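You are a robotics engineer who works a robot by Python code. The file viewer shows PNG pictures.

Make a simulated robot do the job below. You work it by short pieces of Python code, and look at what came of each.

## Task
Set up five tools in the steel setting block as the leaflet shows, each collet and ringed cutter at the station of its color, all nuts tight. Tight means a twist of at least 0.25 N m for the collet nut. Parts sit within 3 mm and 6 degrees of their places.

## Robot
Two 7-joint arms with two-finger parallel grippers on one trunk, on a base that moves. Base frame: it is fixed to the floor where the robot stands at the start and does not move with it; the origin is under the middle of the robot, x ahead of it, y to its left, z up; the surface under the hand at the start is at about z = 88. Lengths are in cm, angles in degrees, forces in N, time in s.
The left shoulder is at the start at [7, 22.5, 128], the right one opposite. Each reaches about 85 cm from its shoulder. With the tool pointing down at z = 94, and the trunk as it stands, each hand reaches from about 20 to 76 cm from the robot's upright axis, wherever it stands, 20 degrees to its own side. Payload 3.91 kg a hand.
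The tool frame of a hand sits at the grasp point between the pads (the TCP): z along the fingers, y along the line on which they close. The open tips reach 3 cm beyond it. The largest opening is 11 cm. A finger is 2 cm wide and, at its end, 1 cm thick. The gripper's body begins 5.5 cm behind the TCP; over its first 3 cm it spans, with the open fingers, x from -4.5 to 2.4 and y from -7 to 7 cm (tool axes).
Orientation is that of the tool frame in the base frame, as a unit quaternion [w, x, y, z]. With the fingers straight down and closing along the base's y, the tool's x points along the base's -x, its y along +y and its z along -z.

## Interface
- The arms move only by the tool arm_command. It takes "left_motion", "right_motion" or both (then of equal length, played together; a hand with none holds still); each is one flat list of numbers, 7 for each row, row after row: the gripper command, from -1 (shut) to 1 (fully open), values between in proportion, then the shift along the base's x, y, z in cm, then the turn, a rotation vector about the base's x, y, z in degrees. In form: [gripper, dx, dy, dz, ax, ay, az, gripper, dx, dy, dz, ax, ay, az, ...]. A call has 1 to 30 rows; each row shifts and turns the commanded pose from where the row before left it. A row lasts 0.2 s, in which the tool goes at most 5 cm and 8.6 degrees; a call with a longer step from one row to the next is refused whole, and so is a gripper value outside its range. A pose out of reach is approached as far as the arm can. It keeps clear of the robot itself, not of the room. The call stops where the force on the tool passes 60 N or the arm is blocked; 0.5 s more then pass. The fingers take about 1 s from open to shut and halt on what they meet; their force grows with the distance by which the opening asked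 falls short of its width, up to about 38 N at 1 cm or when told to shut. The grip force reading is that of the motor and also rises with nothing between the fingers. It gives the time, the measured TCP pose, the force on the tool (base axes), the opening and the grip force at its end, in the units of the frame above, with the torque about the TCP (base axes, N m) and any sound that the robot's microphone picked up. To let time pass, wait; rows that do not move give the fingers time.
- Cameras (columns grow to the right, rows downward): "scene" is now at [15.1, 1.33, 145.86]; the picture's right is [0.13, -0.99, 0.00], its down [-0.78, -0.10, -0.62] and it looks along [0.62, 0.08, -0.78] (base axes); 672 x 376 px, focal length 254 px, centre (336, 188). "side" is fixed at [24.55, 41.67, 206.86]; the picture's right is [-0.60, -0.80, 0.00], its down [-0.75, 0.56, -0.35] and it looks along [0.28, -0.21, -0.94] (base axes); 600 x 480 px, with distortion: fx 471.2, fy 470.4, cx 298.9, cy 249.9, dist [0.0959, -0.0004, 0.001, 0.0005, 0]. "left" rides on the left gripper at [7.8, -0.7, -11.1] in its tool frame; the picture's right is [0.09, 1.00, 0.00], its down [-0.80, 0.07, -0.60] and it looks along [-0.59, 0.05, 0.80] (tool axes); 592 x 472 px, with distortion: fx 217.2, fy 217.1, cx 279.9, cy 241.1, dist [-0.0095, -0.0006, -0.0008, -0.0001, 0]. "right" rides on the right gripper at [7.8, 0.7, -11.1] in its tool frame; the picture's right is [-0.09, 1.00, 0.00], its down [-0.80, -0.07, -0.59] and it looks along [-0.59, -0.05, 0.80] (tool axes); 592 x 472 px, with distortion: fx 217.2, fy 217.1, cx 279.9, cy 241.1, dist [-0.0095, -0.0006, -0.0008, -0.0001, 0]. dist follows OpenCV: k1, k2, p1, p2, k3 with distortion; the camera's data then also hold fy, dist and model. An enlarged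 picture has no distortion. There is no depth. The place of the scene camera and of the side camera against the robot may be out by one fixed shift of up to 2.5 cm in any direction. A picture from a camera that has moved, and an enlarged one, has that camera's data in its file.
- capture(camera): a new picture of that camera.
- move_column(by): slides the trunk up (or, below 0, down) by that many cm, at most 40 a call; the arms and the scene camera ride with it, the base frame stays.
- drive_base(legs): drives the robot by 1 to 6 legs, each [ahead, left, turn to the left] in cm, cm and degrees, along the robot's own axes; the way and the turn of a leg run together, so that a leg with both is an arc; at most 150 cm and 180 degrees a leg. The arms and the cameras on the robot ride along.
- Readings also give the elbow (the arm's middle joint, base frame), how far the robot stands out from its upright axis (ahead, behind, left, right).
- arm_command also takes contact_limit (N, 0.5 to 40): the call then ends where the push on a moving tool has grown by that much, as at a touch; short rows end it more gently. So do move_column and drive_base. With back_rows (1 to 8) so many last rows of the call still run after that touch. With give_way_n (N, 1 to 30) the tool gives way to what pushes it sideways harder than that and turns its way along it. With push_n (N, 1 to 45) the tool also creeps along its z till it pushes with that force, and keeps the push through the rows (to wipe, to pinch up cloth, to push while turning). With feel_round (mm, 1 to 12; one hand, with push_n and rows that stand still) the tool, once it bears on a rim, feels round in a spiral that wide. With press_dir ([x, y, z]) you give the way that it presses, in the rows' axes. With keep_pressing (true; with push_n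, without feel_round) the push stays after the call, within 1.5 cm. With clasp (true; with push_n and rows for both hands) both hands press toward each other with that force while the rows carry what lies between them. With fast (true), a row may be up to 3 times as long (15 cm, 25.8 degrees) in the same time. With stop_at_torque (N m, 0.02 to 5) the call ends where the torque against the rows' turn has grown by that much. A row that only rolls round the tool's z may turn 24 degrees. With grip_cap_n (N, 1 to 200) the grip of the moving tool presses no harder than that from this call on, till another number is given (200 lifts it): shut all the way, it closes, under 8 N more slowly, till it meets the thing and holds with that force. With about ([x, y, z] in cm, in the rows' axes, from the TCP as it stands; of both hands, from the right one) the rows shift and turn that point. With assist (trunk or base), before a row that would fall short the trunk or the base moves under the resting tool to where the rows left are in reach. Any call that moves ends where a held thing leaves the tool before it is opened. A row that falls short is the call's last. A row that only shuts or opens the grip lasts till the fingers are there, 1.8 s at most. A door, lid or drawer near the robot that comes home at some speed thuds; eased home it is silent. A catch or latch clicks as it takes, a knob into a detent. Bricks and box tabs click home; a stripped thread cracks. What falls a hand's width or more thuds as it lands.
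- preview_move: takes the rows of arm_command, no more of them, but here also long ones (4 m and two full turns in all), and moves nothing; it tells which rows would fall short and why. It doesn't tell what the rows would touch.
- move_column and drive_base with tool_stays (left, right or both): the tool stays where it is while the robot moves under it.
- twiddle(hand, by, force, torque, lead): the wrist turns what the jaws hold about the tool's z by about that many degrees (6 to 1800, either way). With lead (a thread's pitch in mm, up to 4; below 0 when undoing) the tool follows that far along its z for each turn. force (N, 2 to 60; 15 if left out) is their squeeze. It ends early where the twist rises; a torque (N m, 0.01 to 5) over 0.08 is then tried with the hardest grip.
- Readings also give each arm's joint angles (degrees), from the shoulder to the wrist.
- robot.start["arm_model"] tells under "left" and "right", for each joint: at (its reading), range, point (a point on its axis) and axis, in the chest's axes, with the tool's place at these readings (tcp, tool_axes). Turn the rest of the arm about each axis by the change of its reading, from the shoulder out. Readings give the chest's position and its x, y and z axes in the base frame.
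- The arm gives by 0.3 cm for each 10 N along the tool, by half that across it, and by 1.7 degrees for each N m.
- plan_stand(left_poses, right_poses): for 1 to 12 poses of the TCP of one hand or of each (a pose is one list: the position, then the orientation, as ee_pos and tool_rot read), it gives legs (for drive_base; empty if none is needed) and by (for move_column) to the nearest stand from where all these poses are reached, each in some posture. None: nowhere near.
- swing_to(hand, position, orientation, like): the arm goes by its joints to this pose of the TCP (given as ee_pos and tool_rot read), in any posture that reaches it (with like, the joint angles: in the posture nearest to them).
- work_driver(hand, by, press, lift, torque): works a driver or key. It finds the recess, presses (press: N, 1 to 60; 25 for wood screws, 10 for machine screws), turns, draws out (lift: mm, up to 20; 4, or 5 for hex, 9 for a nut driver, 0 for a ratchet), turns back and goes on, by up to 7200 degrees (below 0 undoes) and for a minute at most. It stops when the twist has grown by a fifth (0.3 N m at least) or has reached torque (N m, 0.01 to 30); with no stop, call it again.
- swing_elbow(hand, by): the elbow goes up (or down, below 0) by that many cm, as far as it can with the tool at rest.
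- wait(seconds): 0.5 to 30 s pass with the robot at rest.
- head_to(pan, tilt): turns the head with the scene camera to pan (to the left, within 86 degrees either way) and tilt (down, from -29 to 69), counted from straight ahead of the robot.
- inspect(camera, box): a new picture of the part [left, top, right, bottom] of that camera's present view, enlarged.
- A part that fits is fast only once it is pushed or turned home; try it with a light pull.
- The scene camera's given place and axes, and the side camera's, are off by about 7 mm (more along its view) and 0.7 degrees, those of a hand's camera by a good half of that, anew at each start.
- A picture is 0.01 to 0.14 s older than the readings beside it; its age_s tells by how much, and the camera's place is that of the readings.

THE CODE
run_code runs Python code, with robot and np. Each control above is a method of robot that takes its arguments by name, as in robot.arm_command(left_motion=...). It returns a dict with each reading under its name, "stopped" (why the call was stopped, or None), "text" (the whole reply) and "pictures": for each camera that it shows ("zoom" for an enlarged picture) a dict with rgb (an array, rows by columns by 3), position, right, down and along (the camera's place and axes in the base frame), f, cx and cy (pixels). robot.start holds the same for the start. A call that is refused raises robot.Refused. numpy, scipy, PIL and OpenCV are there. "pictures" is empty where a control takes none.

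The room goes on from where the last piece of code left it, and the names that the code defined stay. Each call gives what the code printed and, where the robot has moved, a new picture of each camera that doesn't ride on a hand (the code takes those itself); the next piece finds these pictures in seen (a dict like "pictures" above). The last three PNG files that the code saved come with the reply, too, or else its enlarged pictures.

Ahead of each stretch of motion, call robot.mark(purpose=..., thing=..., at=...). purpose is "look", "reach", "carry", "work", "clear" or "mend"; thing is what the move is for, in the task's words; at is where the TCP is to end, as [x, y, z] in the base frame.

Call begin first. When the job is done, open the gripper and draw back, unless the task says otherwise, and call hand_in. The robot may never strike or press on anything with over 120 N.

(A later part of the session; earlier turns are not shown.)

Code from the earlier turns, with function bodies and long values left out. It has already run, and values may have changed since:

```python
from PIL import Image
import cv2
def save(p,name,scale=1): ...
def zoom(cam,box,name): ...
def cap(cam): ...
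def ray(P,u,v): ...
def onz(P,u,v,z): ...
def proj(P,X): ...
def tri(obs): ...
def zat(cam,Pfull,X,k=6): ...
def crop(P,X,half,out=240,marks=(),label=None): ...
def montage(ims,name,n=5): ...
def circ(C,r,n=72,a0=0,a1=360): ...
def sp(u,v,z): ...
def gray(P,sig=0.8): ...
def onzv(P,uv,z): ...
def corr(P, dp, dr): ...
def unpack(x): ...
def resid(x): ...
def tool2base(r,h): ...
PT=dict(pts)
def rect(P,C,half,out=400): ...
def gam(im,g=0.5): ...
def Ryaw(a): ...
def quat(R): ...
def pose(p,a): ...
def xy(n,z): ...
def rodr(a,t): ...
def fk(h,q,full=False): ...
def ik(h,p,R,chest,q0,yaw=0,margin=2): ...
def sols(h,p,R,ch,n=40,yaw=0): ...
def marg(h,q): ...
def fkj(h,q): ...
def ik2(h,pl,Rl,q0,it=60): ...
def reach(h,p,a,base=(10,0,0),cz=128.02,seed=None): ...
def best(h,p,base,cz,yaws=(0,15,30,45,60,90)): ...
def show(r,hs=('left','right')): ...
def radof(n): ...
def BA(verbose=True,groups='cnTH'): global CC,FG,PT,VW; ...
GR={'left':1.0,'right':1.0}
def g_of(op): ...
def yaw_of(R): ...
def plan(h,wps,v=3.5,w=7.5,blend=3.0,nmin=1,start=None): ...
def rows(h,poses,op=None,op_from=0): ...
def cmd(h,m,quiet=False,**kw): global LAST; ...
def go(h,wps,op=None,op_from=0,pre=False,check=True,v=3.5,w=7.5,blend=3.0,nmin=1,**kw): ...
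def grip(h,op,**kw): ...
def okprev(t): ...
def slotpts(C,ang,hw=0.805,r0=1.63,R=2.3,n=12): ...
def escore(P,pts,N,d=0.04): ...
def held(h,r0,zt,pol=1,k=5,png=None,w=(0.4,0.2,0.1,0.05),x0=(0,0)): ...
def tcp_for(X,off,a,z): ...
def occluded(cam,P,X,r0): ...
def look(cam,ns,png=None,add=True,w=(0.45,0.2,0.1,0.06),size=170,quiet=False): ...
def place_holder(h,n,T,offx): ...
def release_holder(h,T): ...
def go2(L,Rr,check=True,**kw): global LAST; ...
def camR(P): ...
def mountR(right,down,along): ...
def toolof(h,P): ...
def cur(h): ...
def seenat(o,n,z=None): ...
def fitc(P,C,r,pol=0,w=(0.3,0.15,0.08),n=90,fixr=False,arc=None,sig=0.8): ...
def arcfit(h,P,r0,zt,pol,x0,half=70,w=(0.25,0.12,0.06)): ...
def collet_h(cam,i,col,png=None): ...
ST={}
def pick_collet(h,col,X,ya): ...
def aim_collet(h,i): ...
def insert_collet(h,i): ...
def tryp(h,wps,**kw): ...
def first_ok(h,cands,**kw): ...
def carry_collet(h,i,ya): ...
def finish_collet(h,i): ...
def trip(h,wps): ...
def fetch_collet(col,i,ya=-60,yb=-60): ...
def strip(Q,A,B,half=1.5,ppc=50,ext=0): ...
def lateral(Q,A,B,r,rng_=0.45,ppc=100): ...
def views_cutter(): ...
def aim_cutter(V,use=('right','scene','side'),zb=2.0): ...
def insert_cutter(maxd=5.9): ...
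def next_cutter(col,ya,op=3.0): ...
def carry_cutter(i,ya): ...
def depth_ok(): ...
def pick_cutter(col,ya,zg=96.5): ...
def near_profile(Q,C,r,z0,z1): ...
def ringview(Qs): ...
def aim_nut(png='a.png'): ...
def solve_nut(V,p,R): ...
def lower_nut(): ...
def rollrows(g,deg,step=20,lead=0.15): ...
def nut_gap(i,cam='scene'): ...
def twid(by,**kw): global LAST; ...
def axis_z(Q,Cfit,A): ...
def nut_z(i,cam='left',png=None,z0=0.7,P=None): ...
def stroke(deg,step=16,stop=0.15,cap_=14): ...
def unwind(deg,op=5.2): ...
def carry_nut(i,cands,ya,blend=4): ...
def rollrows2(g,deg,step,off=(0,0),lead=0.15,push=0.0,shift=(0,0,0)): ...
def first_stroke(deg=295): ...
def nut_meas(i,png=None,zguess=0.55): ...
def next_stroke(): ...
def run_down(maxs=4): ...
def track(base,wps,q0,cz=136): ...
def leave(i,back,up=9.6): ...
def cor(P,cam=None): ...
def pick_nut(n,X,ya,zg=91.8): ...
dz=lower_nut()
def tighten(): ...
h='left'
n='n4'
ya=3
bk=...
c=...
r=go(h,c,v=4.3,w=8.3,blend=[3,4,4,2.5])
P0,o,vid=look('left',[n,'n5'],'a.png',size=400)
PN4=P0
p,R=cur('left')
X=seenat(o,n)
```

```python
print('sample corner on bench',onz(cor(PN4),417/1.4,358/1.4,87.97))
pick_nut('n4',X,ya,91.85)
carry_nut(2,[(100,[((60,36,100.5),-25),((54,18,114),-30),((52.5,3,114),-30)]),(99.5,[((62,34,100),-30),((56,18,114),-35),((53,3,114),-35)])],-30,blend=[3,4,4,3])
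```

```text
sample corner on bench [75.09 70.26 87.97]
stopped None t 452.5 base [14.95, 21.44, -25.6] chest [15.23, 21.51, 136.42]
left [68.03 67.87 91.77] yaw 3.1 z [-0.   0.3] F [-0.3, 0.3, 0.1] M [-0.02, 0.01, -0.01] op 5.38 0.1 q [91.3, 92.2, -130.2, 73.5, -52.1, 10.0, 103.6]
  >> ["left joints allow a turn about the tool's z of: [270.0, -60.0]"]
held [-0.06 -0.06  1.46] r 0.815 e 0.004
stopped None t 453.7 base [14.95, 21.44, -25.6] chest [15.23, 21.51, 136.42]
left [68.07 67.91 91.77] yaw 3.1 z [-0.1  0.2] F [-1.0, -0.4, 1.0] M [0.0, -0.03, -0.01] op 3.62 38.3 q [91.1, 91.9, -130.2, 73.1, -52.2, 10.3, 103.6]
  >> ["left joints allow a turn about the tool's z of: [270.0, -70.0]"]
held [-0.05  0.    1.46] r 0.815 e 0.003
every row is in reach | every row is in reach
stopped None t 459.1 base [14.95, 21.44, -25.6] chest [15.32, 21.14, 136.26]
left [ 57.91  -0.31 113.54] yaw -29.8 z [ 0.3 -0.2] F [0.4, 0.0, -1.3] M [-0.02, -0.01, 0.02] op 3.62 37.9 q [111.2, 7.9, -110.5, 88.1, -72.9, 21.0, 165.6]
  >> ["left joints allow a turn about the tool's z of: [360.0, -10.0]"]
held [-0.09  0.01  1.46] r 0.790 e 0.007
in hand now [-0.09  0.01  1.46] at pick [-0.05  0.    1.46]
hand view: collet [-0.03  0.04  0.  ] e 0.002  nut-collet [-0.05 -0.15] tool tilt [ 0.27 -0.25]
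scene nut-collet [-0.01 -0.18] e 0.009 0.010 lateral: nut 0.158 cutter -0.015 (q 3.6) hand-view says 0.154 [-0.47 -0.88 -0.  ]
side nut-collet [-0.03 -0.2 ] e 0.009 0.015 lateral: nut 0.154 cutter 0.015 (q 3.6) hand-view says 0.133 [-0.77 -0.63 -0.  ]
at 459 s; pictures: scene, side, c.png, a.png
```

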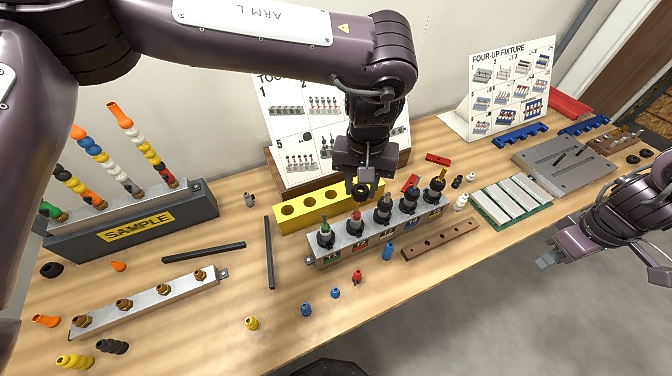

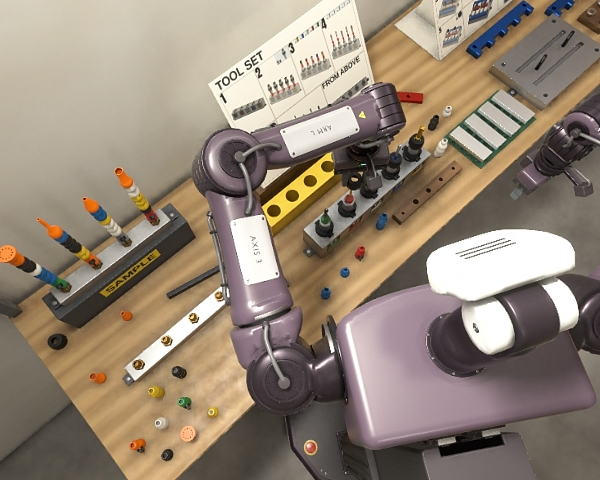

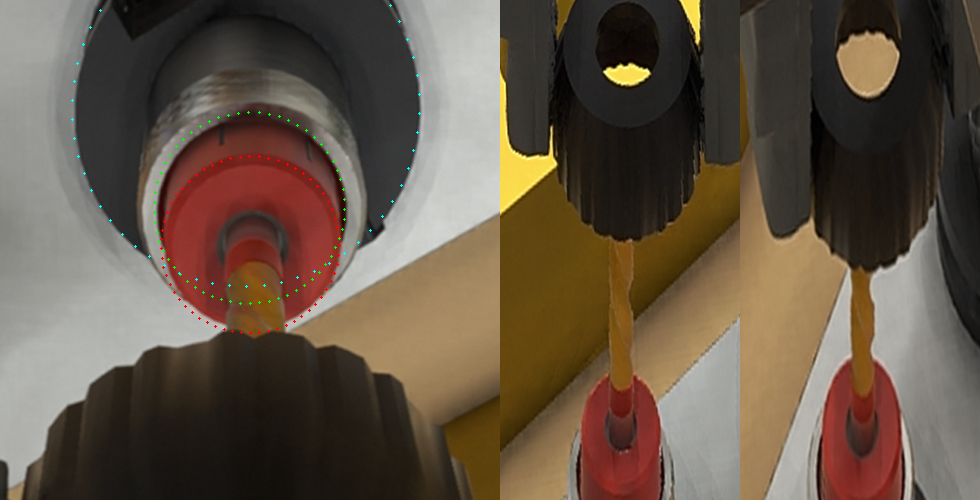

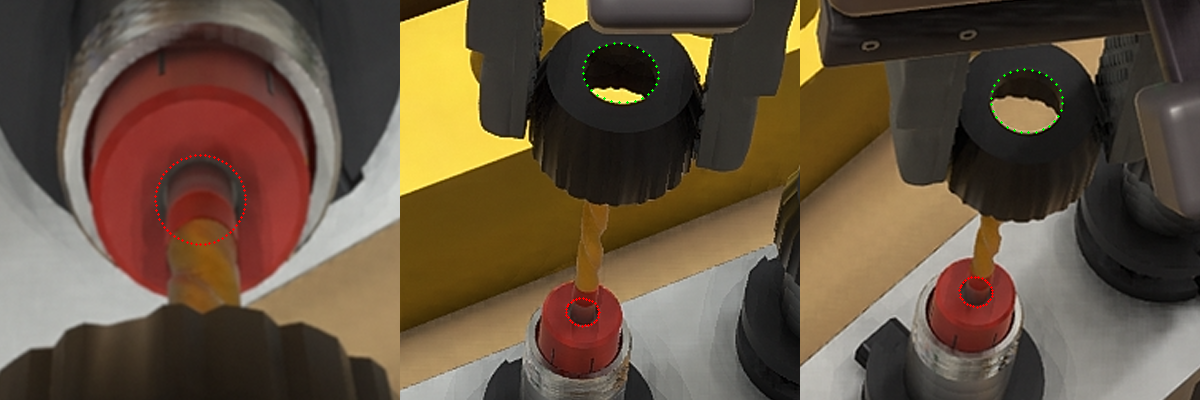

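```python
ST['ya']=-35
dz=lower_nut(); assert 0.15<dz<0.8
r=first_stroke(295); assert not r['stopped']
r=run_down(4); assert r['stopped'] and 1000<ST['turned']<1250
tighten(); t,N,Q=nut_meas(2,'c.png',0.4)
```

```text
stopped stopped in row 21 (left hand): the force on the tool changed by as much as was asked; the commanded pose now lies on the row's line, as far along as the tool got t 463.8 base [14.95, 21.44, -25.6] chest [15.2, 21.1, 136.47]
left [ 57.98  -0.21 104.86] yaw -34.9 z [0.1 0.1] F [0.6, 0.7, -1.2] M [-0.05, 0.01, 0.05] op 3.61 38.5 q [102.3, 5.7, -116.3, 85.1, -65.9, 13.9, 160.4]
  >> ["left joints allow a turn about the tool's z of: [350.0, -20.0]", "stopped in row 21 (left hand): the force on the tool changed by as much as was asked; the commanded pose now lies on the row's line, as far along as the tool got"]
nut bottom below holder top 0.31612821750245246
stopped None t 468.0 base [14.95, 21.44, -25.6] chest [15.23, 21.17, 136.63]
left [ 58.08  -0.16 104.63] yaw 29.7 z [0.2 0.2] F [0.2, 0.7, 5.0] M [-0.02, -0.06, 0.01] op 3.63 16.7 q [111.5, 0.1, -129.6, 87.8, -51.2, 22.6, -126.7]
  >> ["left joints allow a turn about the tool's z of: [60.0, -310.0]"]
turned 295.4843217261507
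  >> ["left joints allow a turn about the tool's z of: [350.0, -20.0]"]
nut top r 1.602 inl 0.57 z-K 0.74 in tool [-0.02  0.03  1.29]
stopped None t 479.4 base [14.95, 21.44, -25.6] chest [15.18, 21.2, 136.75]
left [ 58.12  -0.34 104.29] yaw 30.1 z [0.3 0.2] F [1.6, 2.7, -0.9] M [0.02, 0.0, 0.0] op 3.68 11.3 q [111.7, -0.8, -130.8, 87.7, -50.0, 22.9, -125.3]
  >> ["left joints allow a turn about the tool's z of: [60.0, -310.0]"]
turned 590.5741607108348
  >> ["left joints allow a turn about the tool's z of: [350.0, -20.0]"]
nut top r 1.606 inl 0.60 z-K 0.65 in tool [-0.03  0.07  1.31]
stopped None t 489.4 base [14.95, 21.44, -25.6] chest [15.21, 21.26, 136.47]
left [ 58.15  -0.28 104.28] yaw 29.9 z [-0.1  0.2] F [1.7, 3.0, 2.3] M [0.12, -0.07, 0.03] op 3.76 12.1 q [111.2, -0.1, -129.8, 87.5, -51.0, 22.6, -126.3]
  >> ["left joints allow a turn about the tool's z of: [60.0, -310.0]"]
turned 886.1173738232559
  >> ["left joints allow a turn about the tool's z of: [350.0, -20.0]"]
nut top r 1.601 inl 0.59 z-K 0.49 in tool [-0.03  0.08  1.17]
stopped stopped in row 16 (left hand): the torque grew by the amount asked; the commanded pose is now the measured one t 500.1 base [14.95, 21.44, -25.6] chest [15.29, 21.09, 136.48]
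left [ 58.1   -0.25 103.99] yaw 105.4 z [-0.2  0.3] F [1.7, 0.0, 0.7] M [-0.01, 0.02, -0.03] op 3.69 11.4 q [110.7, -0.1, -129.7, 87.2, -51.2, 22.6, -51.2]
  >> ["left joints allow a turn about the tool's z of: [130.0, -240.0]", 'stopped in row 16 (left hand): the torque grew by the amount asked; the commanded pose is now the measured one']
turned 1106.7499342029625
stopped stopped in row 10 (left hand): the torque grew by the amount asked; the commanded pose is now the measured one t 504.0 base [14.95, 21.44, -25.6] chest [15.26, 21.07, 136.49]
left [ 58.08  -0.27 103.99] yaw 95.8 z [-0.3  0.3] F [0.2, -0.9, 0.3] M [0.03, 0.02, -0.02] op 3.62 36.6 q [110.1, 0.3, -128.9, 87.0, -52.2, 22.0, -61.3]
  >> ["left joints allow a turn about the tool's z of: [120.0, -250.0]", 'stopped in row 10 (left hand): the torque grew by the amount asked; the commanded pose is now the measured one']
slow turn 9.53231717648157
stopped None t 506.1 base [14.95, 21.44, -25.6] chest [15.16, 20.93, 136.47]
left [ 58.08  -0.27 103.99] yaw 92.9 z [-0.3  0.3] F [-0.8, -2.2, 0.8] M [-0.05, -0.02, 0.45] op 3.62 35.9 q [110.5, 0.2, -129.4, 87.1, -51.6, 22.3, -64.0]
  >> ["left joints allow a turn about the tool's z of: [120.0, -250.0]"]
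steady twist 0.45
nut top r 1.603 inl 0.74 z-K 0.42 in tool [-0.15  0.    1.14]
at 506 s; pictures: scene, side, b.png, a.png, c.png
```

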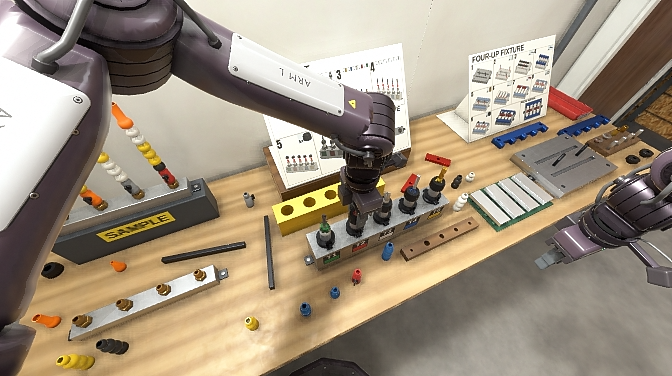

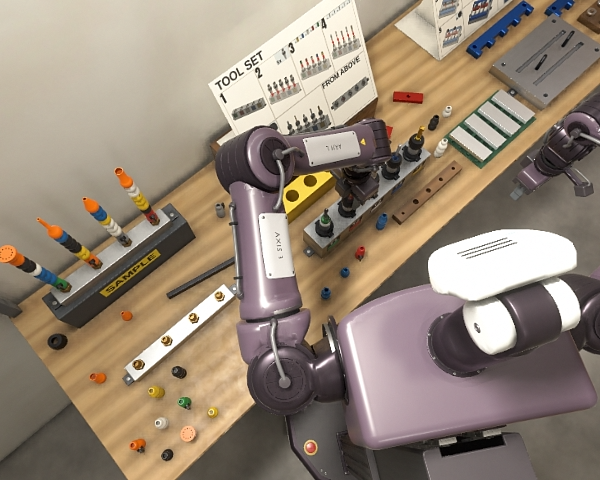

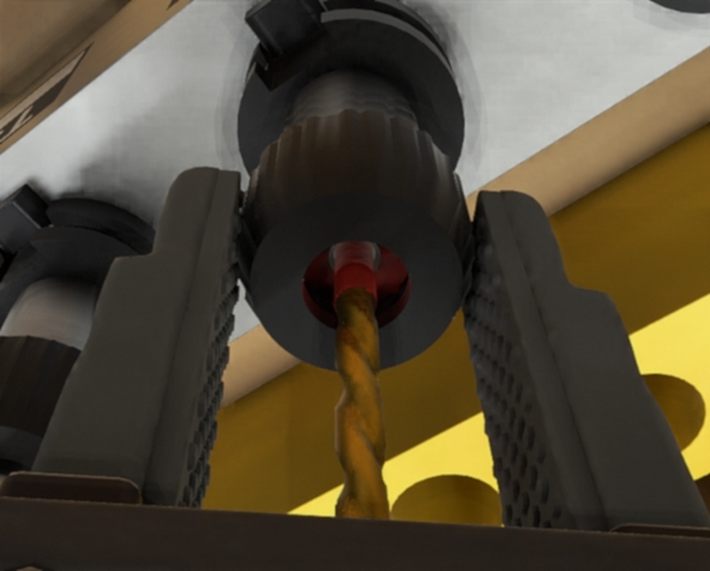

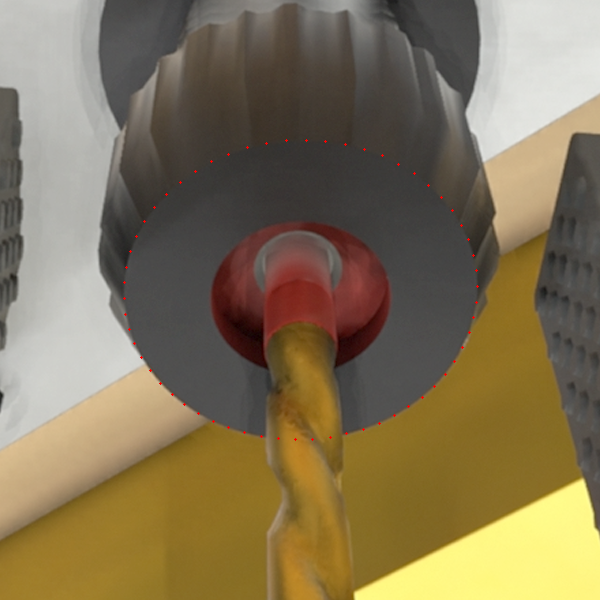

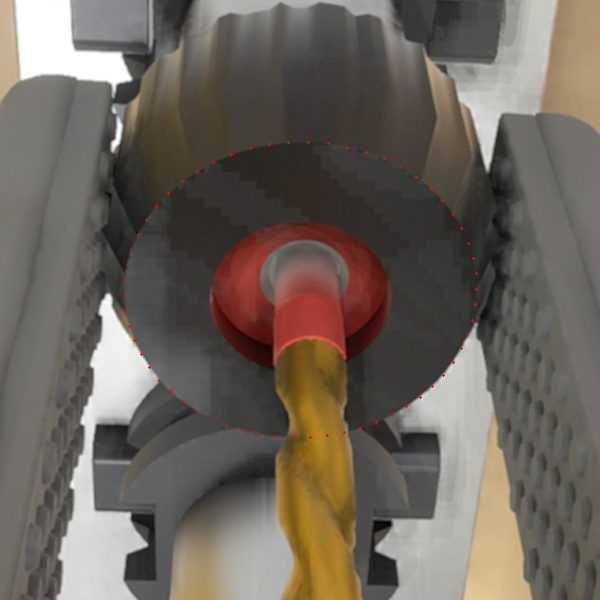

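```python
Xc=np.array([75.1,70.26,96])
Qa=cor(zat('side',cor(cap('side'),'side'),Xc,6)); Qb=cor(zat('scene',cor(cap('scene'),'scene'),Xc,5))
ims=[]
a=np.radians(5.72); ex=np.array([np.cos(a),np.sin(a),0]); ey=np.array([-np.sin(a),np.cos(a),0]); C0=np.array([75.09,70.26,87.97])
for Q in (Qa,Qb):
    im=gam(Q['rgb'],0.6).copy()
    pts_=[C0+[0,0,z] for z in np.arange(0,10.01,1)]+[C0+[0,0,10]+ex*s_ for s_ in np.arange(0,8,1)]+[C0+[0,0,10]-ey*s_ for s_ in np.arange(0,8,1)]
    for u,v in proj(Q,np.array(pts_)): cv2.circle(im,(int(round(u)),int(round(v))),1,(255,0,0),-1)
    ims.append(im)
Image.fromarray(ims[0]).resize((900,720)).save('a.png'); Image.fromarray(ims[1]).resize((1008,564)).save('b.png')
```

```text
at 506 s; pictures: a.png, b.png
```

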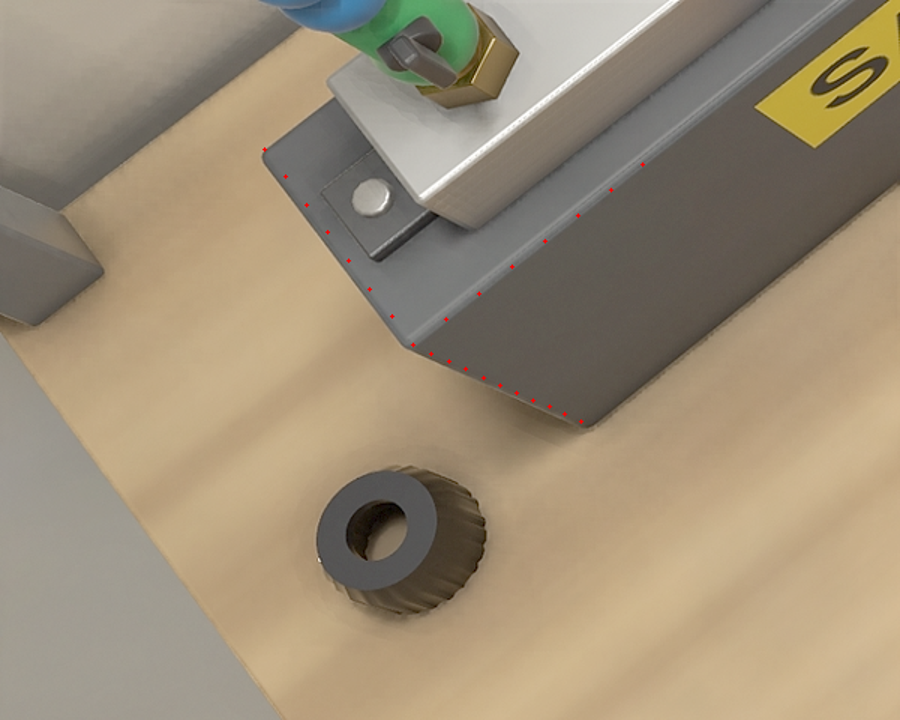

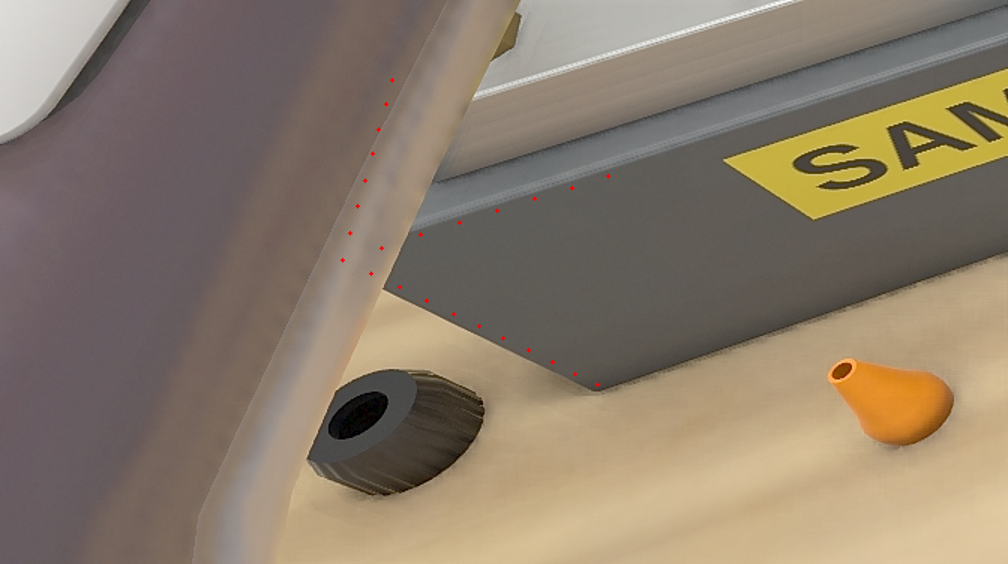

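```python
r=leave(2,70)
h='left'; n='n5'; ya=-84.3; p,R=cur(h)
G=tcp_for(PT[n],(-0.35,0),ya,0)
bk=[(G+[0,0,91.85],ya),(G+[0,0,100],ya),((66,74,100.3),ya),((60,36,100.5),-50),((56,19,112.5),-45),(xy('K1',112),-45),(xy('K1',104),-45)]
for via in ([((57,16,113.5),-165),((58,36,101),-125),((64,64,100),-88),((68,75.2,100),ya)],):
    c=[(np.array(v_,float),a_) for v_,a_ in via]+[(G+[0,0,99],ya),(G+[0,0,95],ya)]
    a=trip(h,c+bk); b=tryp(h,c,v=4.3,w=8.3,blend=[3,4,4,3,1.5]); print(a,'|',b)
    if a.startswith('every') and b.startswith('every'): break
else: raise RuntimeError
robot.mark(purpose='reach',thing='fifth collet nut',at=[float(x) for x in G+[0,0,91.85]])
r=go(h,c,v=4.3,w=8.3,blend=[3,4,4,3,1.5])
P0,o,vid=look('left',[n],'a.png',size=400); save(P0,'b.png',1.4)
p,R=cur('left'); X=seenat(o,n); print(p,X,R.T@(X-p))
Qb=cor(zat('scene',cor(cap('scene'),'scene'),np.array([75,73,97.]),4)); im=gam(Qb['rgb'],0.7).copy()
for u,v in proj(Qb,np.array([p+R@[x_,y_,-5.5] for x_ in (-4.5,2.4) for y_ in np.linspace(-7,7,8)])): cv2.circle(im,(int(round(u)),int(round(v))),1,(255,0,0),-1)
Image.fromarray(im).resize((1008,564)).save('c.png')
```

```text
stopped None t 509.2 base [14.95, 21.44, -25.6] chest [15.27, 21.03, 136.55]
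left [ 58.09  -0.24 113.67] yaw 162.1 z [0.1 0.1] F [-0.2, 0.4, 0.1] M [0.02, 0.03, 0.04] op 5.4 0.1 q [112.6, 7.2, -112.5, 88.0, -71.2, 22.8, -2.0]
  >> ["left joints allow a turn about the tool's z of: [190.0, -180.0]"]
every row is in reach | every row is in reach
stopped None t 515.1 base [14.95, 21.44, -25.6] chest [15.24, 21.43, 136.61]
left [74.55 75.72 95.07] yaw -84.6 z [-0.2 -0.1] F [-0.1, 0.7, -0.2] M [0.01, 0.01, -0.02] op 5.4 0.0 q [73.5, 74.9, -119.6, 35.5, -55.8, 32.6, 3.2]
  >> ["left joints allow a turn about the tool's z of: [180.0, -190.0]"]
left n5 d [ 0.05 -0.1 ] r 0.815 e 0.002 inl 0.93 
[74.62 75.74 95.14] [74.77 75.35 90.39] [-0.4   0.13  4.75]
at 515 s; pictures: scene, side, a.png, b.png, c.png
```

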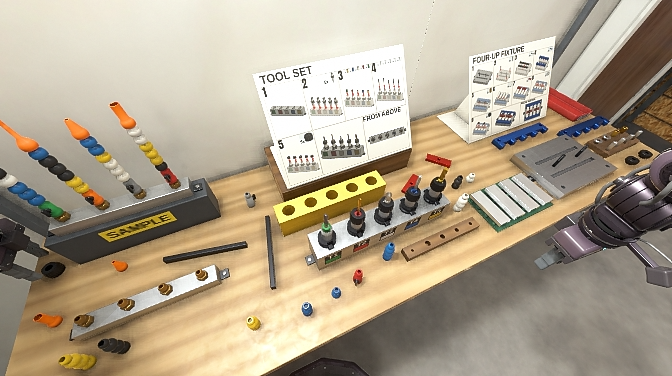

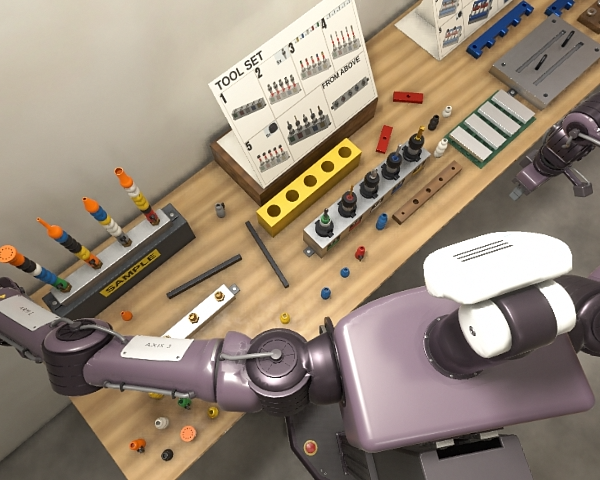

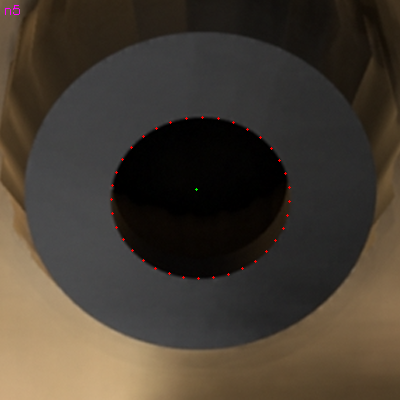

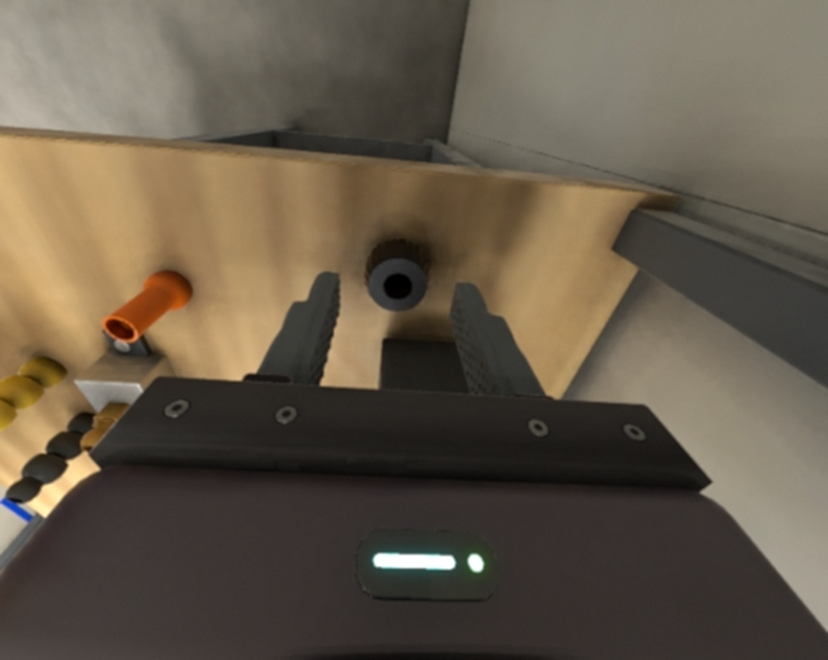

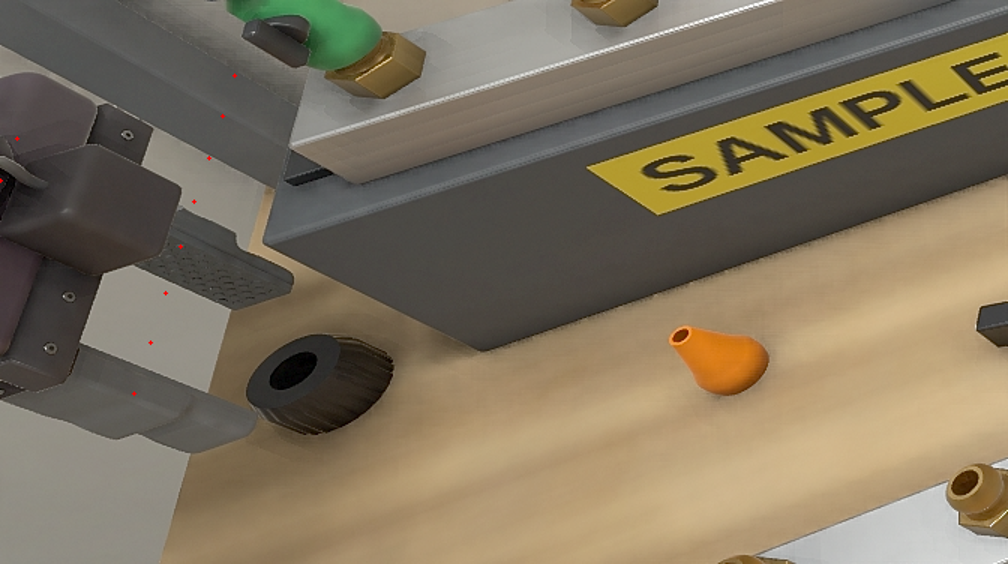

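```python
G=tcp_for(X,(-0.28,0),ya,91.85)
r=go(h,[(G+[0,0,2],ya),(G,ya)],v=0.5,blend=0.3,check=False,contact_limit=6); assert not r['stopped']
p,R=cur(h); t,rr=held(h,0.815,p[2]-PT[n][2],1,w=(0.3,0.15,0.08,0.05),k=4,x0=(-0.28,0))
assert abs(t[1])<0.3 and abs(t[0])<0.5 and abs(rr-0.815)<0.035
r=grip(h,0); assert 3.3<r[h+'_opening']<4.0
t,rr=held(h,0.815,t[2],1,w=(0.15,0.1,0.06,0.05),x0=(t[0],0),k=4); ST.clear(); ST.update(t=t,ya=ya,n=n)
p,R=cur(h)
carry_nut(1,[(100.3,[((66,p[1],100.5),ya),((60,36,100.5),-50),((56,19,112.8),-45)]),(100,[((66,p[1],100),ya),((62,34,100),-50),((58,19,112.8),-45)])],-45,blend=[2.5,4,4,3])
```

```text
stopped None t 517.0 base [14.95, 21.44, -25.6] chest [15.32, 21.47, 136.66]
left [74.62 75.75 91.73] yaw -84.6 z [-0.2 -0.1] F [0.0, -0.1, -0.4] M [0.0, 0.01, 0.02] op 5.4 0.1 q [64.0, 70.2, -118.5, 30.2, -48.3, 37.7, 8.4]
  >> ["left joints allow a turn about the tool's z of: [190.0, -180.0]"]
held [-0.4   0.07  1.45] r 0.822 e 0.003
stopped None t 518.0 base [14.95, 21.44, -25.6] chest [15.31, 21.5, 136.65]
left [74.61 75.78 91.74] yaw -84.5 z [-0.2  0.3] F [1.3, -0.6, -0.5] M [0.01, -0.03, -0.01] op 3.66 38.0 q [64.3, 70.5, -118.3, 30.8, -48.6, 36.8, 8.4]
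  >> ["left joints allow a turn about the tool's z of: [190.0, -180.0]"]
held [-0.38  0.    1.45] r 0.821 e 0.002
every row is in reach | every row is in reach
stopped None t 523.6 base [14.95, 21.44, -25.6] chest [15.29, 21.15, 136.05]
left [ 57.06   7.93 112.03] yaw -45.0 z [ 0.4 -0.2] F [0.1, -0.4, -0.7] M [0.0, -0.02, -0.01] op 3.66 37.7 q [113.0, 22.3, -112.3, 107.0, -71.1, 16.0, 153.9]
  >> ["left joints allow a turn about the tool's z of: [340.0, -20.0]"]
held [-0.41  0.01  1.45] r 0.804 e 0.009
in hand now [-0.41  0.01  1.45] at pick [-0.38  0.    1.45]
hand view: collet [-0.02 -0.11  0.  ] e 0.003  nut-collet [-0.08 -0.16] tool tilt [ 0.2  -0.11]
scene nut-collet [-0.07 -0.13] e 0.007 0.010 lateral: nut 0.147 cutter -0.030 (q 2.5) hand-view says 0.179 [-0.25 -0.97 -0.  ]
side nut-collet [-0.15 -0.25] e 0.007 0.026 lateral: nut 0.281 cutter 0.190 (q 1.9) hand-view says 0.173 [-0.71 -0.71 -0.  ]
at 524 s; pictures: scene, side, c.png, a.png
```

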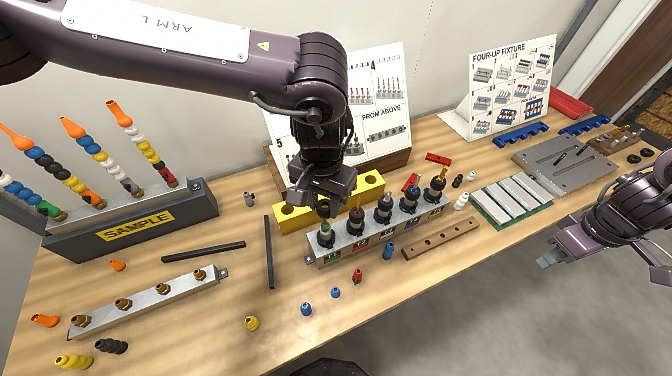

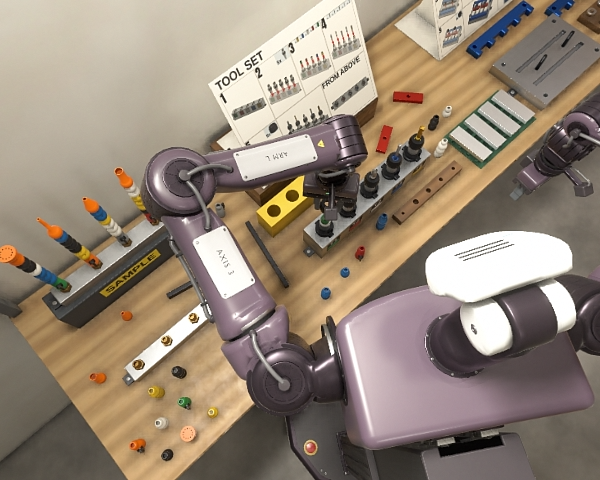

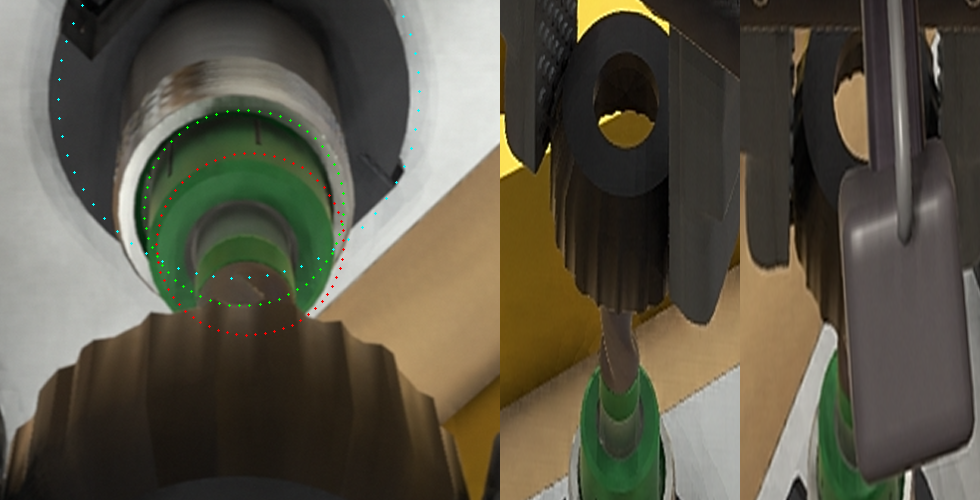

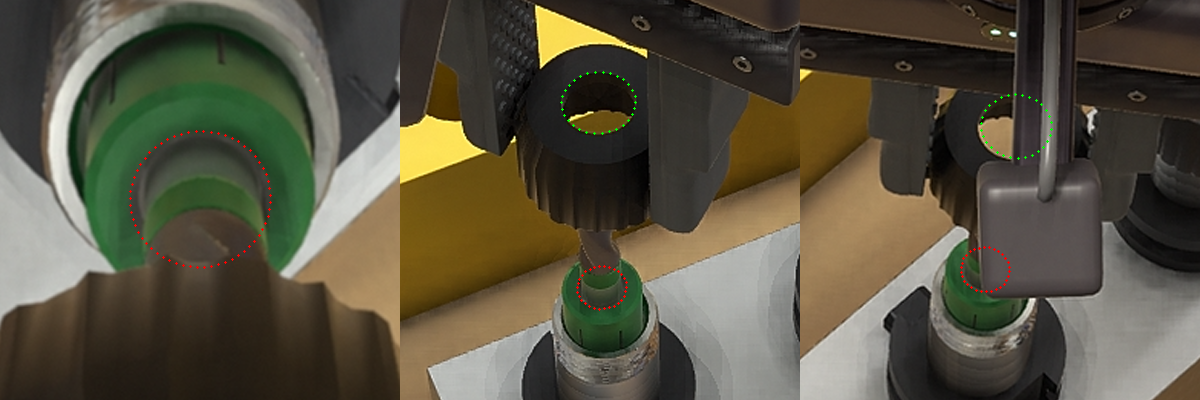

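```python
dz=lower_nut(); assert 0.15<dz<0.8
t=ST['t']; off=(t[0]-0.01,0); p,R=cur('left'); ya0=yaw_of(R)
robot.mark(purpose='work',thing='tighten the collet nut at T1',at=[float(x) for x in p-[0,0,0.45]])
try:
    m=rollrows2(-1,290,16,off,push=0.08); assert robot.preview_move(left_motion=m)['text'].startswith('every')
    r=cmd('left',m,stop_at_torque=0.15,grip_cap_n=16)
except robot.Refused as ex:
    print('refused',ex); m=rollrows2(-1,252,8.5,off,push=0.08); r=cmd('left',m,stop_at_torque=0.15,grip_cap_n=16)
ST['turned']=ST['last']=(ya0-yaw_of(cur('left')[1]))%360; print(ST['turned'])
```

```text
stopped stopped in row 18 (left hand): the force on the tool changed by as much as was asked; the commanded pose now lies on the row's line, as far along as the tool got t 527.8 base [14.95, 21.44, -25.6] chest [15.28, 21.09, 135.97]
left [ 57.1    8.06 104.67] yaw -45.0 z [ 0.2 -0.2] F [1.2, -2.4, -1.9] M [-0.09, 0.05, -0.02] op 3.66 37.5 q [105.0, 20.6, -117.3, 104.3, -65.3, 8.0, 152.8]
  >> ["left joints allow a turn about the tool's z of: [340.0, -20.0]", "stopped in row 18 (left hand): the force on the tool changed by as much as was asked; the commanded pose now lies on the row's line, as far along as the tool got"]
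nut bottom below holder top 0.4259688932269228
stopped None t 532.1 base [14.95, 21.44, -25.6] chest [15.18, 21.14, 136.18]
left [ 56.97   7.58 104.4 ] yaw 25.1 z [0.1 0.1] F [2.3, 0.4, 1.4] M [-0.11, -0.1, 0.02] op 3.64 16.5 q [113.6, 14.1, -128.6, 104.8, -53.5, 14.1, -131.7]
  >> ["left joints allow a turn about the tool's z of: [50.0, -310.0]"]
289.67084317746156
at 532 s; pictures: scene, side, b.png, a.png
```

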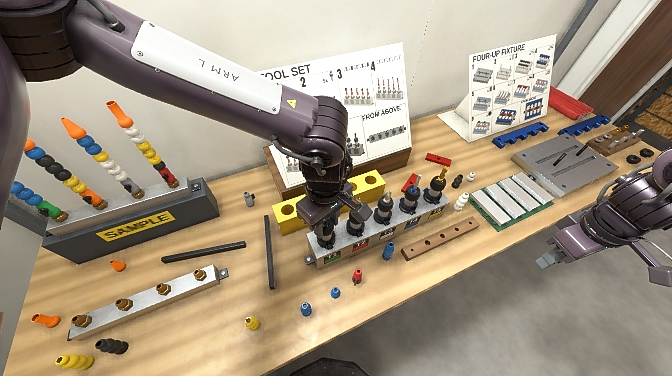

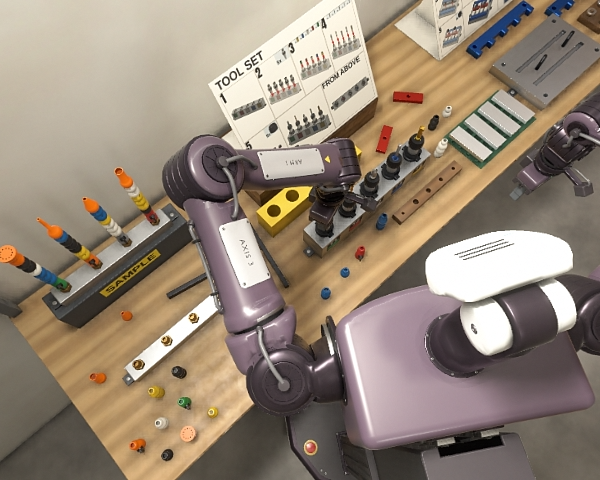

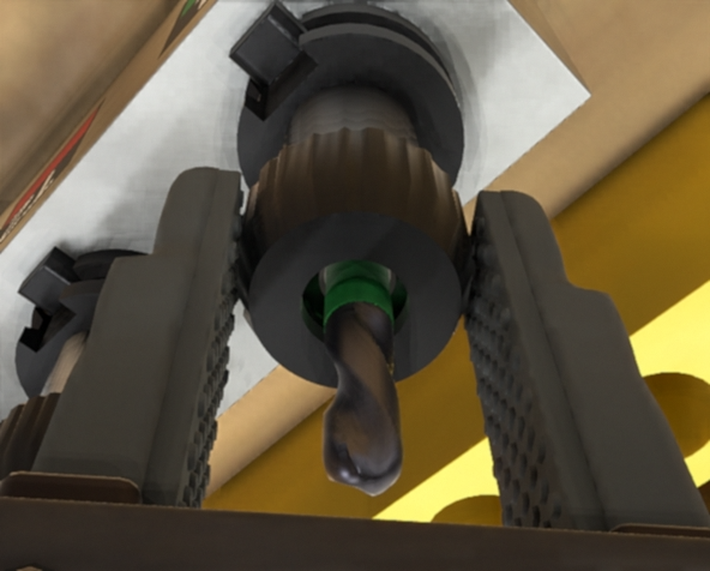

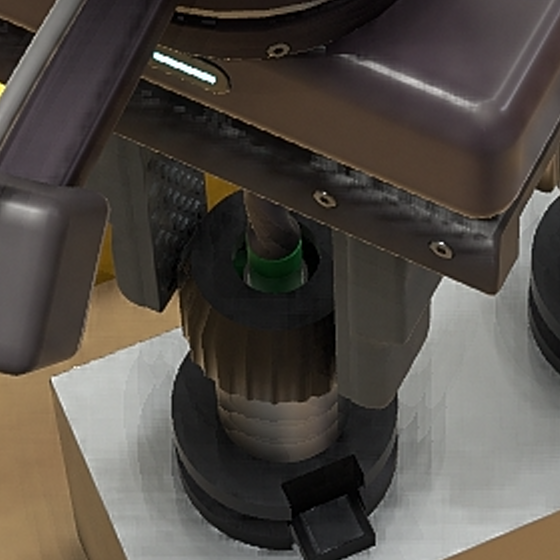

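```python
p,R=cur('left'); sh=R@np.array([-0.39,0,0]); sh[2]=0.1; g=g_of(5.4); ST['recentred']=True
r=cmd('left',[g,0,0,0,0,0,0]+rollrows2(g,-ST['last'],22,lead=0,shift=sh),quiet=True)
r=next_stroke(); assert not r['stopped']
r=run_down(3); assert r['stopped'] and 1000<ST['turned']<1250
tighten(); t,N,Q=nut_meas(1,'c.png',0.4)
```

```text
>> ["left joints allow a turn about the tool's z of: [340.0, -20.0]"]
nut top r 1.583 inl 0.75 z-K 0.61 in tool [ 0.11 -0.06  1.19]
stopped None t 541.8 base [14.95, 21.44, -25.6] chest [15.32, 21.16, 136.16]
left [ 57.38   7.8  104.36] yaw 19.7 z [0.1 0.1] F [-0.8, -1.2, 1.6] M [-0.02, -0.02, 0.04] op 3.77 11.4 q [114.3, 14.2, -129.7, 104.8, -52.5, 14.6, -137.4]
  >> ["left joints allow a turn about the tool's z of: [40.0, -320.0]"]
turned 585.0713410976011
  >> ["left joints allow a turn about the tool's z of: [340.0, -20.0]"]
nut top r 1.608 inl 0.68 z-K 0.66 in tool [ 0.   -0.07  1.32]
stopped None t 551.5 base [14.95, 21.44, -25.6] chest [15.18, 21.06, 136.05]
left [ 57.35   7.76 104.25] yaw 19.9 z [-0.2  0.2] F [-3.4, -1.1, 0.9] M [-0.09, 0.05, 0.0] op 3.75 11.1 q [113.9, 14.2, -129.5, 104.3, -52.7, 14.9, -137.5]
  >> ["left joints allow a turn about the tool's z of: [40.0, -320.0]"]
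turned 880.6180535620524
  >> ["left joints allow a turn about the tool's z of: [340.0, -20.0]"]
nut top r 1.610 inl 0.65 z-K 0.55 in tool [-0.06 -0.03  1.23]
stopped stopped in row 17 (left hand): the torque grew by the amount asked; the commanded pose is now the measured one t 560.5 base [14.95, 21.45, -25.6] chest [15.22, 21.18, 136.27]
left [ 57.27   7.75 104.02] yaw 93.6 z [-0.2  0.1] F [-0.2, 0.6, 0.0] M [-0.01, 0.02, 0.01] op 3.69 12.2 q [112.3, 14.9, -128.2, 104.2, -54.1, 13.5, -64.5]
  >> ["left joints allow a turn about the tool's z of: [120.0, -250.0]", 'stopped in row 17 (left hand): the torque grew by the amount asked; the commanded pose is now the measured one']
turned 1102.8457365377863
stopped stopped in row 10 (left hand): the torque grew by the amount asked; the commanded pose is now the measured one t 563.7 base [14.95, 21.44, -25.6] chest [15.21, 21.19, 136.27]
left [ 57.29   7.73 104.03] yaw 84.6 z [-0.2  0.1] F [-0.1, 1.7, 0.4] M [-0.02, -0.03, 0.02] op 3.59 35.9 q [113.2, 14.4, -129.3, 104.3, -52.8, 14.1, -72.9]
  >> ["left joints allow a turn about the tool's z of: [110.0, -250.0]", 'stopped in row 10 (left hand): the torque grew by the amount asked; the commanded pose is now the measured one']
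slow turn 9.10170463432641
stopped None t 565.8 base [14.95, 21.44, -25.6] chest [15.2, 21.19, 136.27]
left [ 57.29   7.74 104.03] yaw 81.6 z [-0.1  0.1] F [-0.7, 0.8, -0.3] M [-0.03, -0.08, 0.54] op 3.59 36.2 q [113.5, 14.1, -129.7, 104.4, -52.4, 14.2, -75.7]
  >> ["left joints allow a turn about the tool's z of: [100.0, -260.0]"]
steady twist 0.54
nut top r 1.596 inl 0.45 z-K 0.37 in tool [ 0.03 -0.    1.11]
at 566 s; pictures: scene, side, a.png, c.png
```

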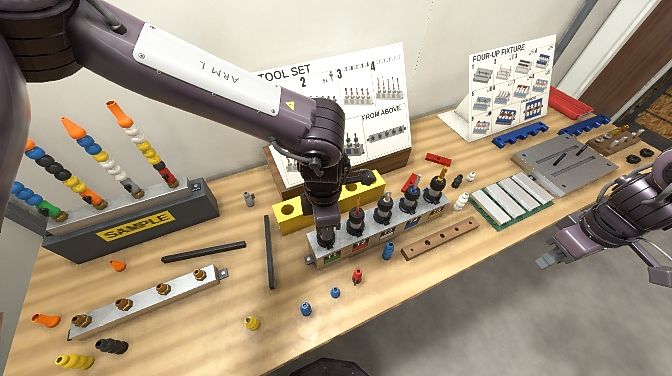

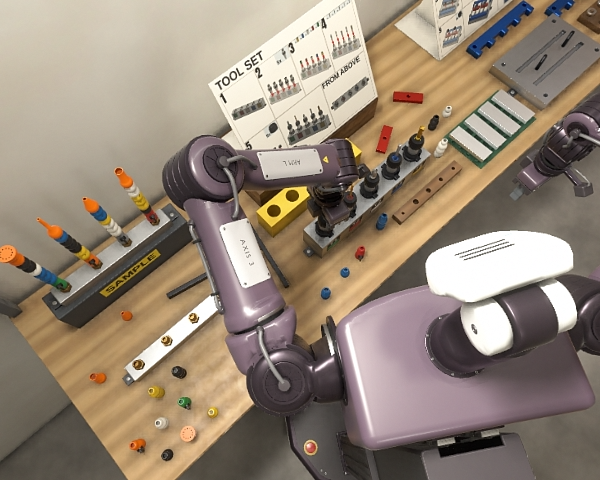

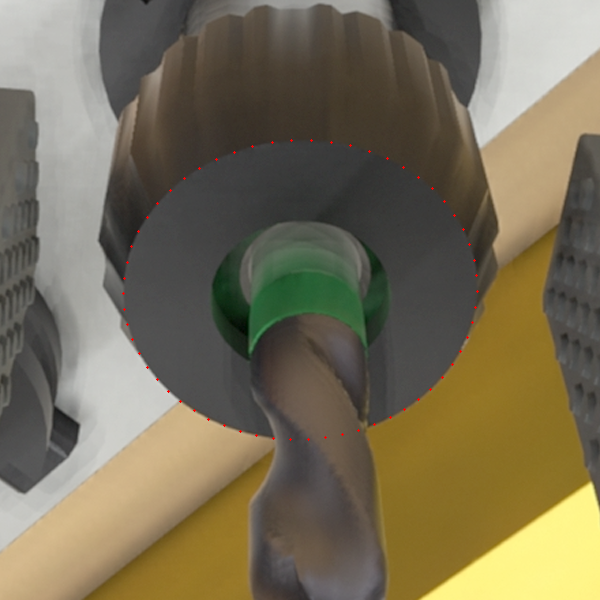

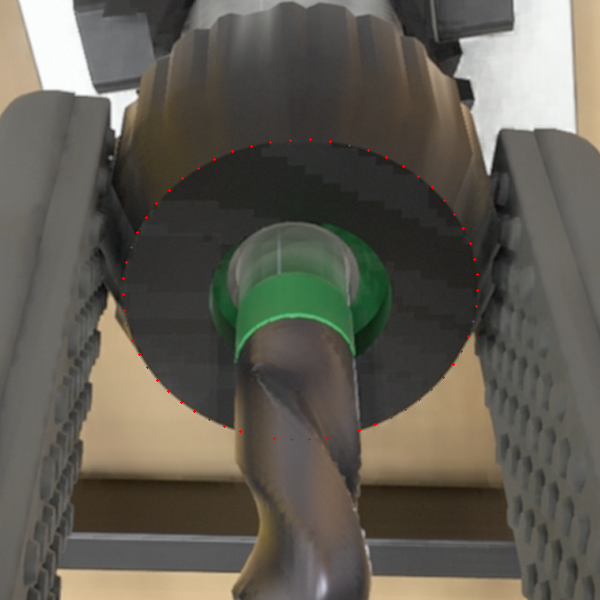

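```python
print(cur('left'))
print(cur('right'))
```

```text
(array([ 57.29,   7.75, 104.07]), array([[-0.15, -0.99, -0.  ],
       [-0.99,  0.15, -0.  ],
       [ 0.  ,  0.  , -1.  ]]))
(array([ 34.45, -33.87, 104.93]), array([[-1.  ,  0.01,  0.01],
       [ 0.01,  1.  ,  0.01],
       [-0.01,  0.01, -1.  ]]))
at 566 s; pictures: none, as the robot has not moved
```

```python
p,R=cur('left'); y=yaw_of(R); print(p,y)
g=g_of(5.4)
end=np.array([56.0,25.0,115.0])
pl=plan('left',[(p+[0,0,10.6],y),(end,y-15)],2.5,7.5,1.2,1)
GR['left']=g
m=[g,0,0,0,0,0,0]+rows('left',pl,5.4)
a=np.array(m).reshape(-1,7)
print(np.round(np.c_[a[:,0],p+np.cumsum(a[:,1:4],0),np.cumsum(a[:,6])],2))
pv=robot.preview_move(left_motion=m)['text']; print(pv)
```

```text
[ 57.29   7.75 104.07] 81.50338592977214
[[ -0.02  57.29   7.75 104.07   0.  ]
 [ -0.02  57.29   7.75 105.31   0.  ]
 [ -0.02  57.29   7.75 107.81   0.  ]
 [ -0.02  57.29   7.75 110.31   0.  ]
 [ -0.02  57.29   7.75 112.8    0.  ]
 [ -0.02  57.21   8.83 114.68  -0.93]
 [ -0.02  57.02  11.31 114.73  -3.1 ]
 [ -0.02  56.83  13.8  114.78  -5.26]
 [ -0.02  56.65  16.29 114.83  -7.43]
 [ -0.02  56.46  18.78 114.88  -9.59]
 [ -0.02  56.28  21.27 114.93 -11.75]
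 [ -0.02  56.09  23.76 114.98 -13.92]
 [ -0.02  56.    25.   115.   -15.  ]]
every row is in reach
at 566 s; pictures: scene, side
```

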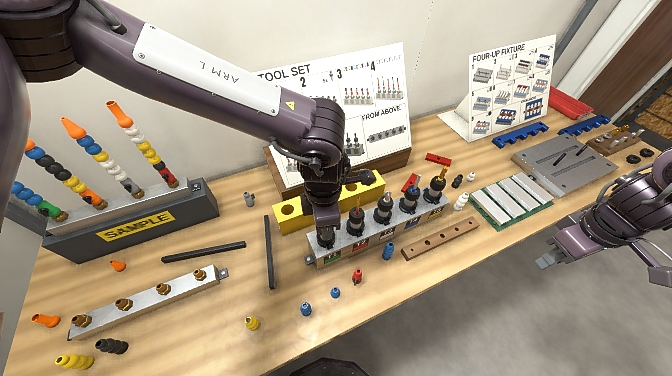

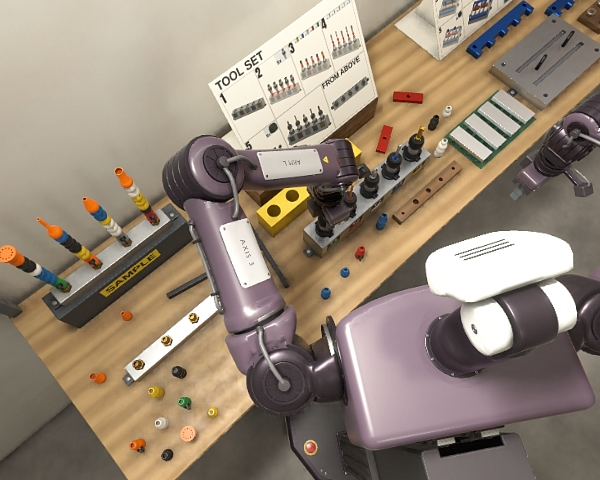

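```python
def ray_(P,u,v):
    d=np.array(P['along'])+np.array(P['right'])*(u-P['cx'])/P['f']+np.array(P['down'])*(v-P['cy'])/P['f']
    return np.array(P['position']),d/np.linalg.norm(d)
def tri_(rs):
    A=sum(np.eye(3)-np.outer(d,d) for o,d in rs); b=sum((np.eye(3)-np.outer(d,d))@o for o,d in rs)
    return np.linalg.solve(A,b)
for a_,b_ in [((110,103),(118,170)),((170,184),(152,219)),((63,120),(86,200))]:
    print(tri_([ray_(seen['scene'],*a_),ray_(seen['side'],*b_)]))
```

```text
[ 81.79  42.37 127.25]
[ 81.33  42.66 104.71]
[ 80.52  50.35 126.19]
at 566 s; pictures: none, as the robot has not moved
```

```python
robot.mark(purpose='clear',thing='collet nut at T1',at=[float(x) for x in end])
r=cmd('left',m)
print(r['text'] if isinstance(r,dict) else r)
```

```text
stopped None t 569.3 base [14.95, 21.44, -25.6] chest [15.17, 21.3, 136.23]
left [ 56.    25.09 115.  ] yaw 65.9 z [-0.1 -0.2] F [1.1, 0.2, 0.9] M [0.01, 0.02, 0.0] op 5.41 0.0 q [136.8, 52.5, -130.4, 134.3, -70.5, 18.3, -103.2]
  >> ["left joints allow a turn about the tool's z of: [70.0, -270.0]"]
time: 569.3
left_ee_pos: [56.0, 25.09, 115.0]
left_tool_rot: [-0.002, -0.544, 0.839, -0.001]
left_force: [1.1, 0.2, 0.9]
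left_moment: [0.01, 0.02, 0.0]
left_opening: 5.41
left_finger_force: 0.0
left_joint angles: [136.8, 52.5, -130.4, 134.3, -70.5, 18.3, -103.2]
left_elbow: [53.84, 53.18, 149.74]
right_ee_pos: [34.42, -33.7, 104.89]
right_tool_rot: [0.002, 0.006, 1.0, 0.003]
right_force: [-0.2, 0.2, 0.0]
right_moment: [0.03, 0.0, -0.01]
right_opening: 3.17
right_finger_force: 0.1
right_joint angles: [119.5, 75.5, -133.6, 104.5, -73.4, 3.4, 91.7]
right_elbow: [6.8, -31.36, 139.69]
left joints allow a turn about the tool's z of: [70.0, -270.0]
trunk travel left (down, up): [-85.7, 8.3]
robot x, y, heading: [14.95, 21.44, -25.6]
stands out: [46.6, 26.5, 52.8, 58.3]
chest position: [15.17, 21.3, 136.23]
chest axes: [[0.901, -0.4339, -0.003], [0.4339, 0.901, 0.0006], [0.0025, -0.0019, 1.0]]
head pan, tilt: [7.5, 51.4]
at 569 s; pictures: scene, side
```

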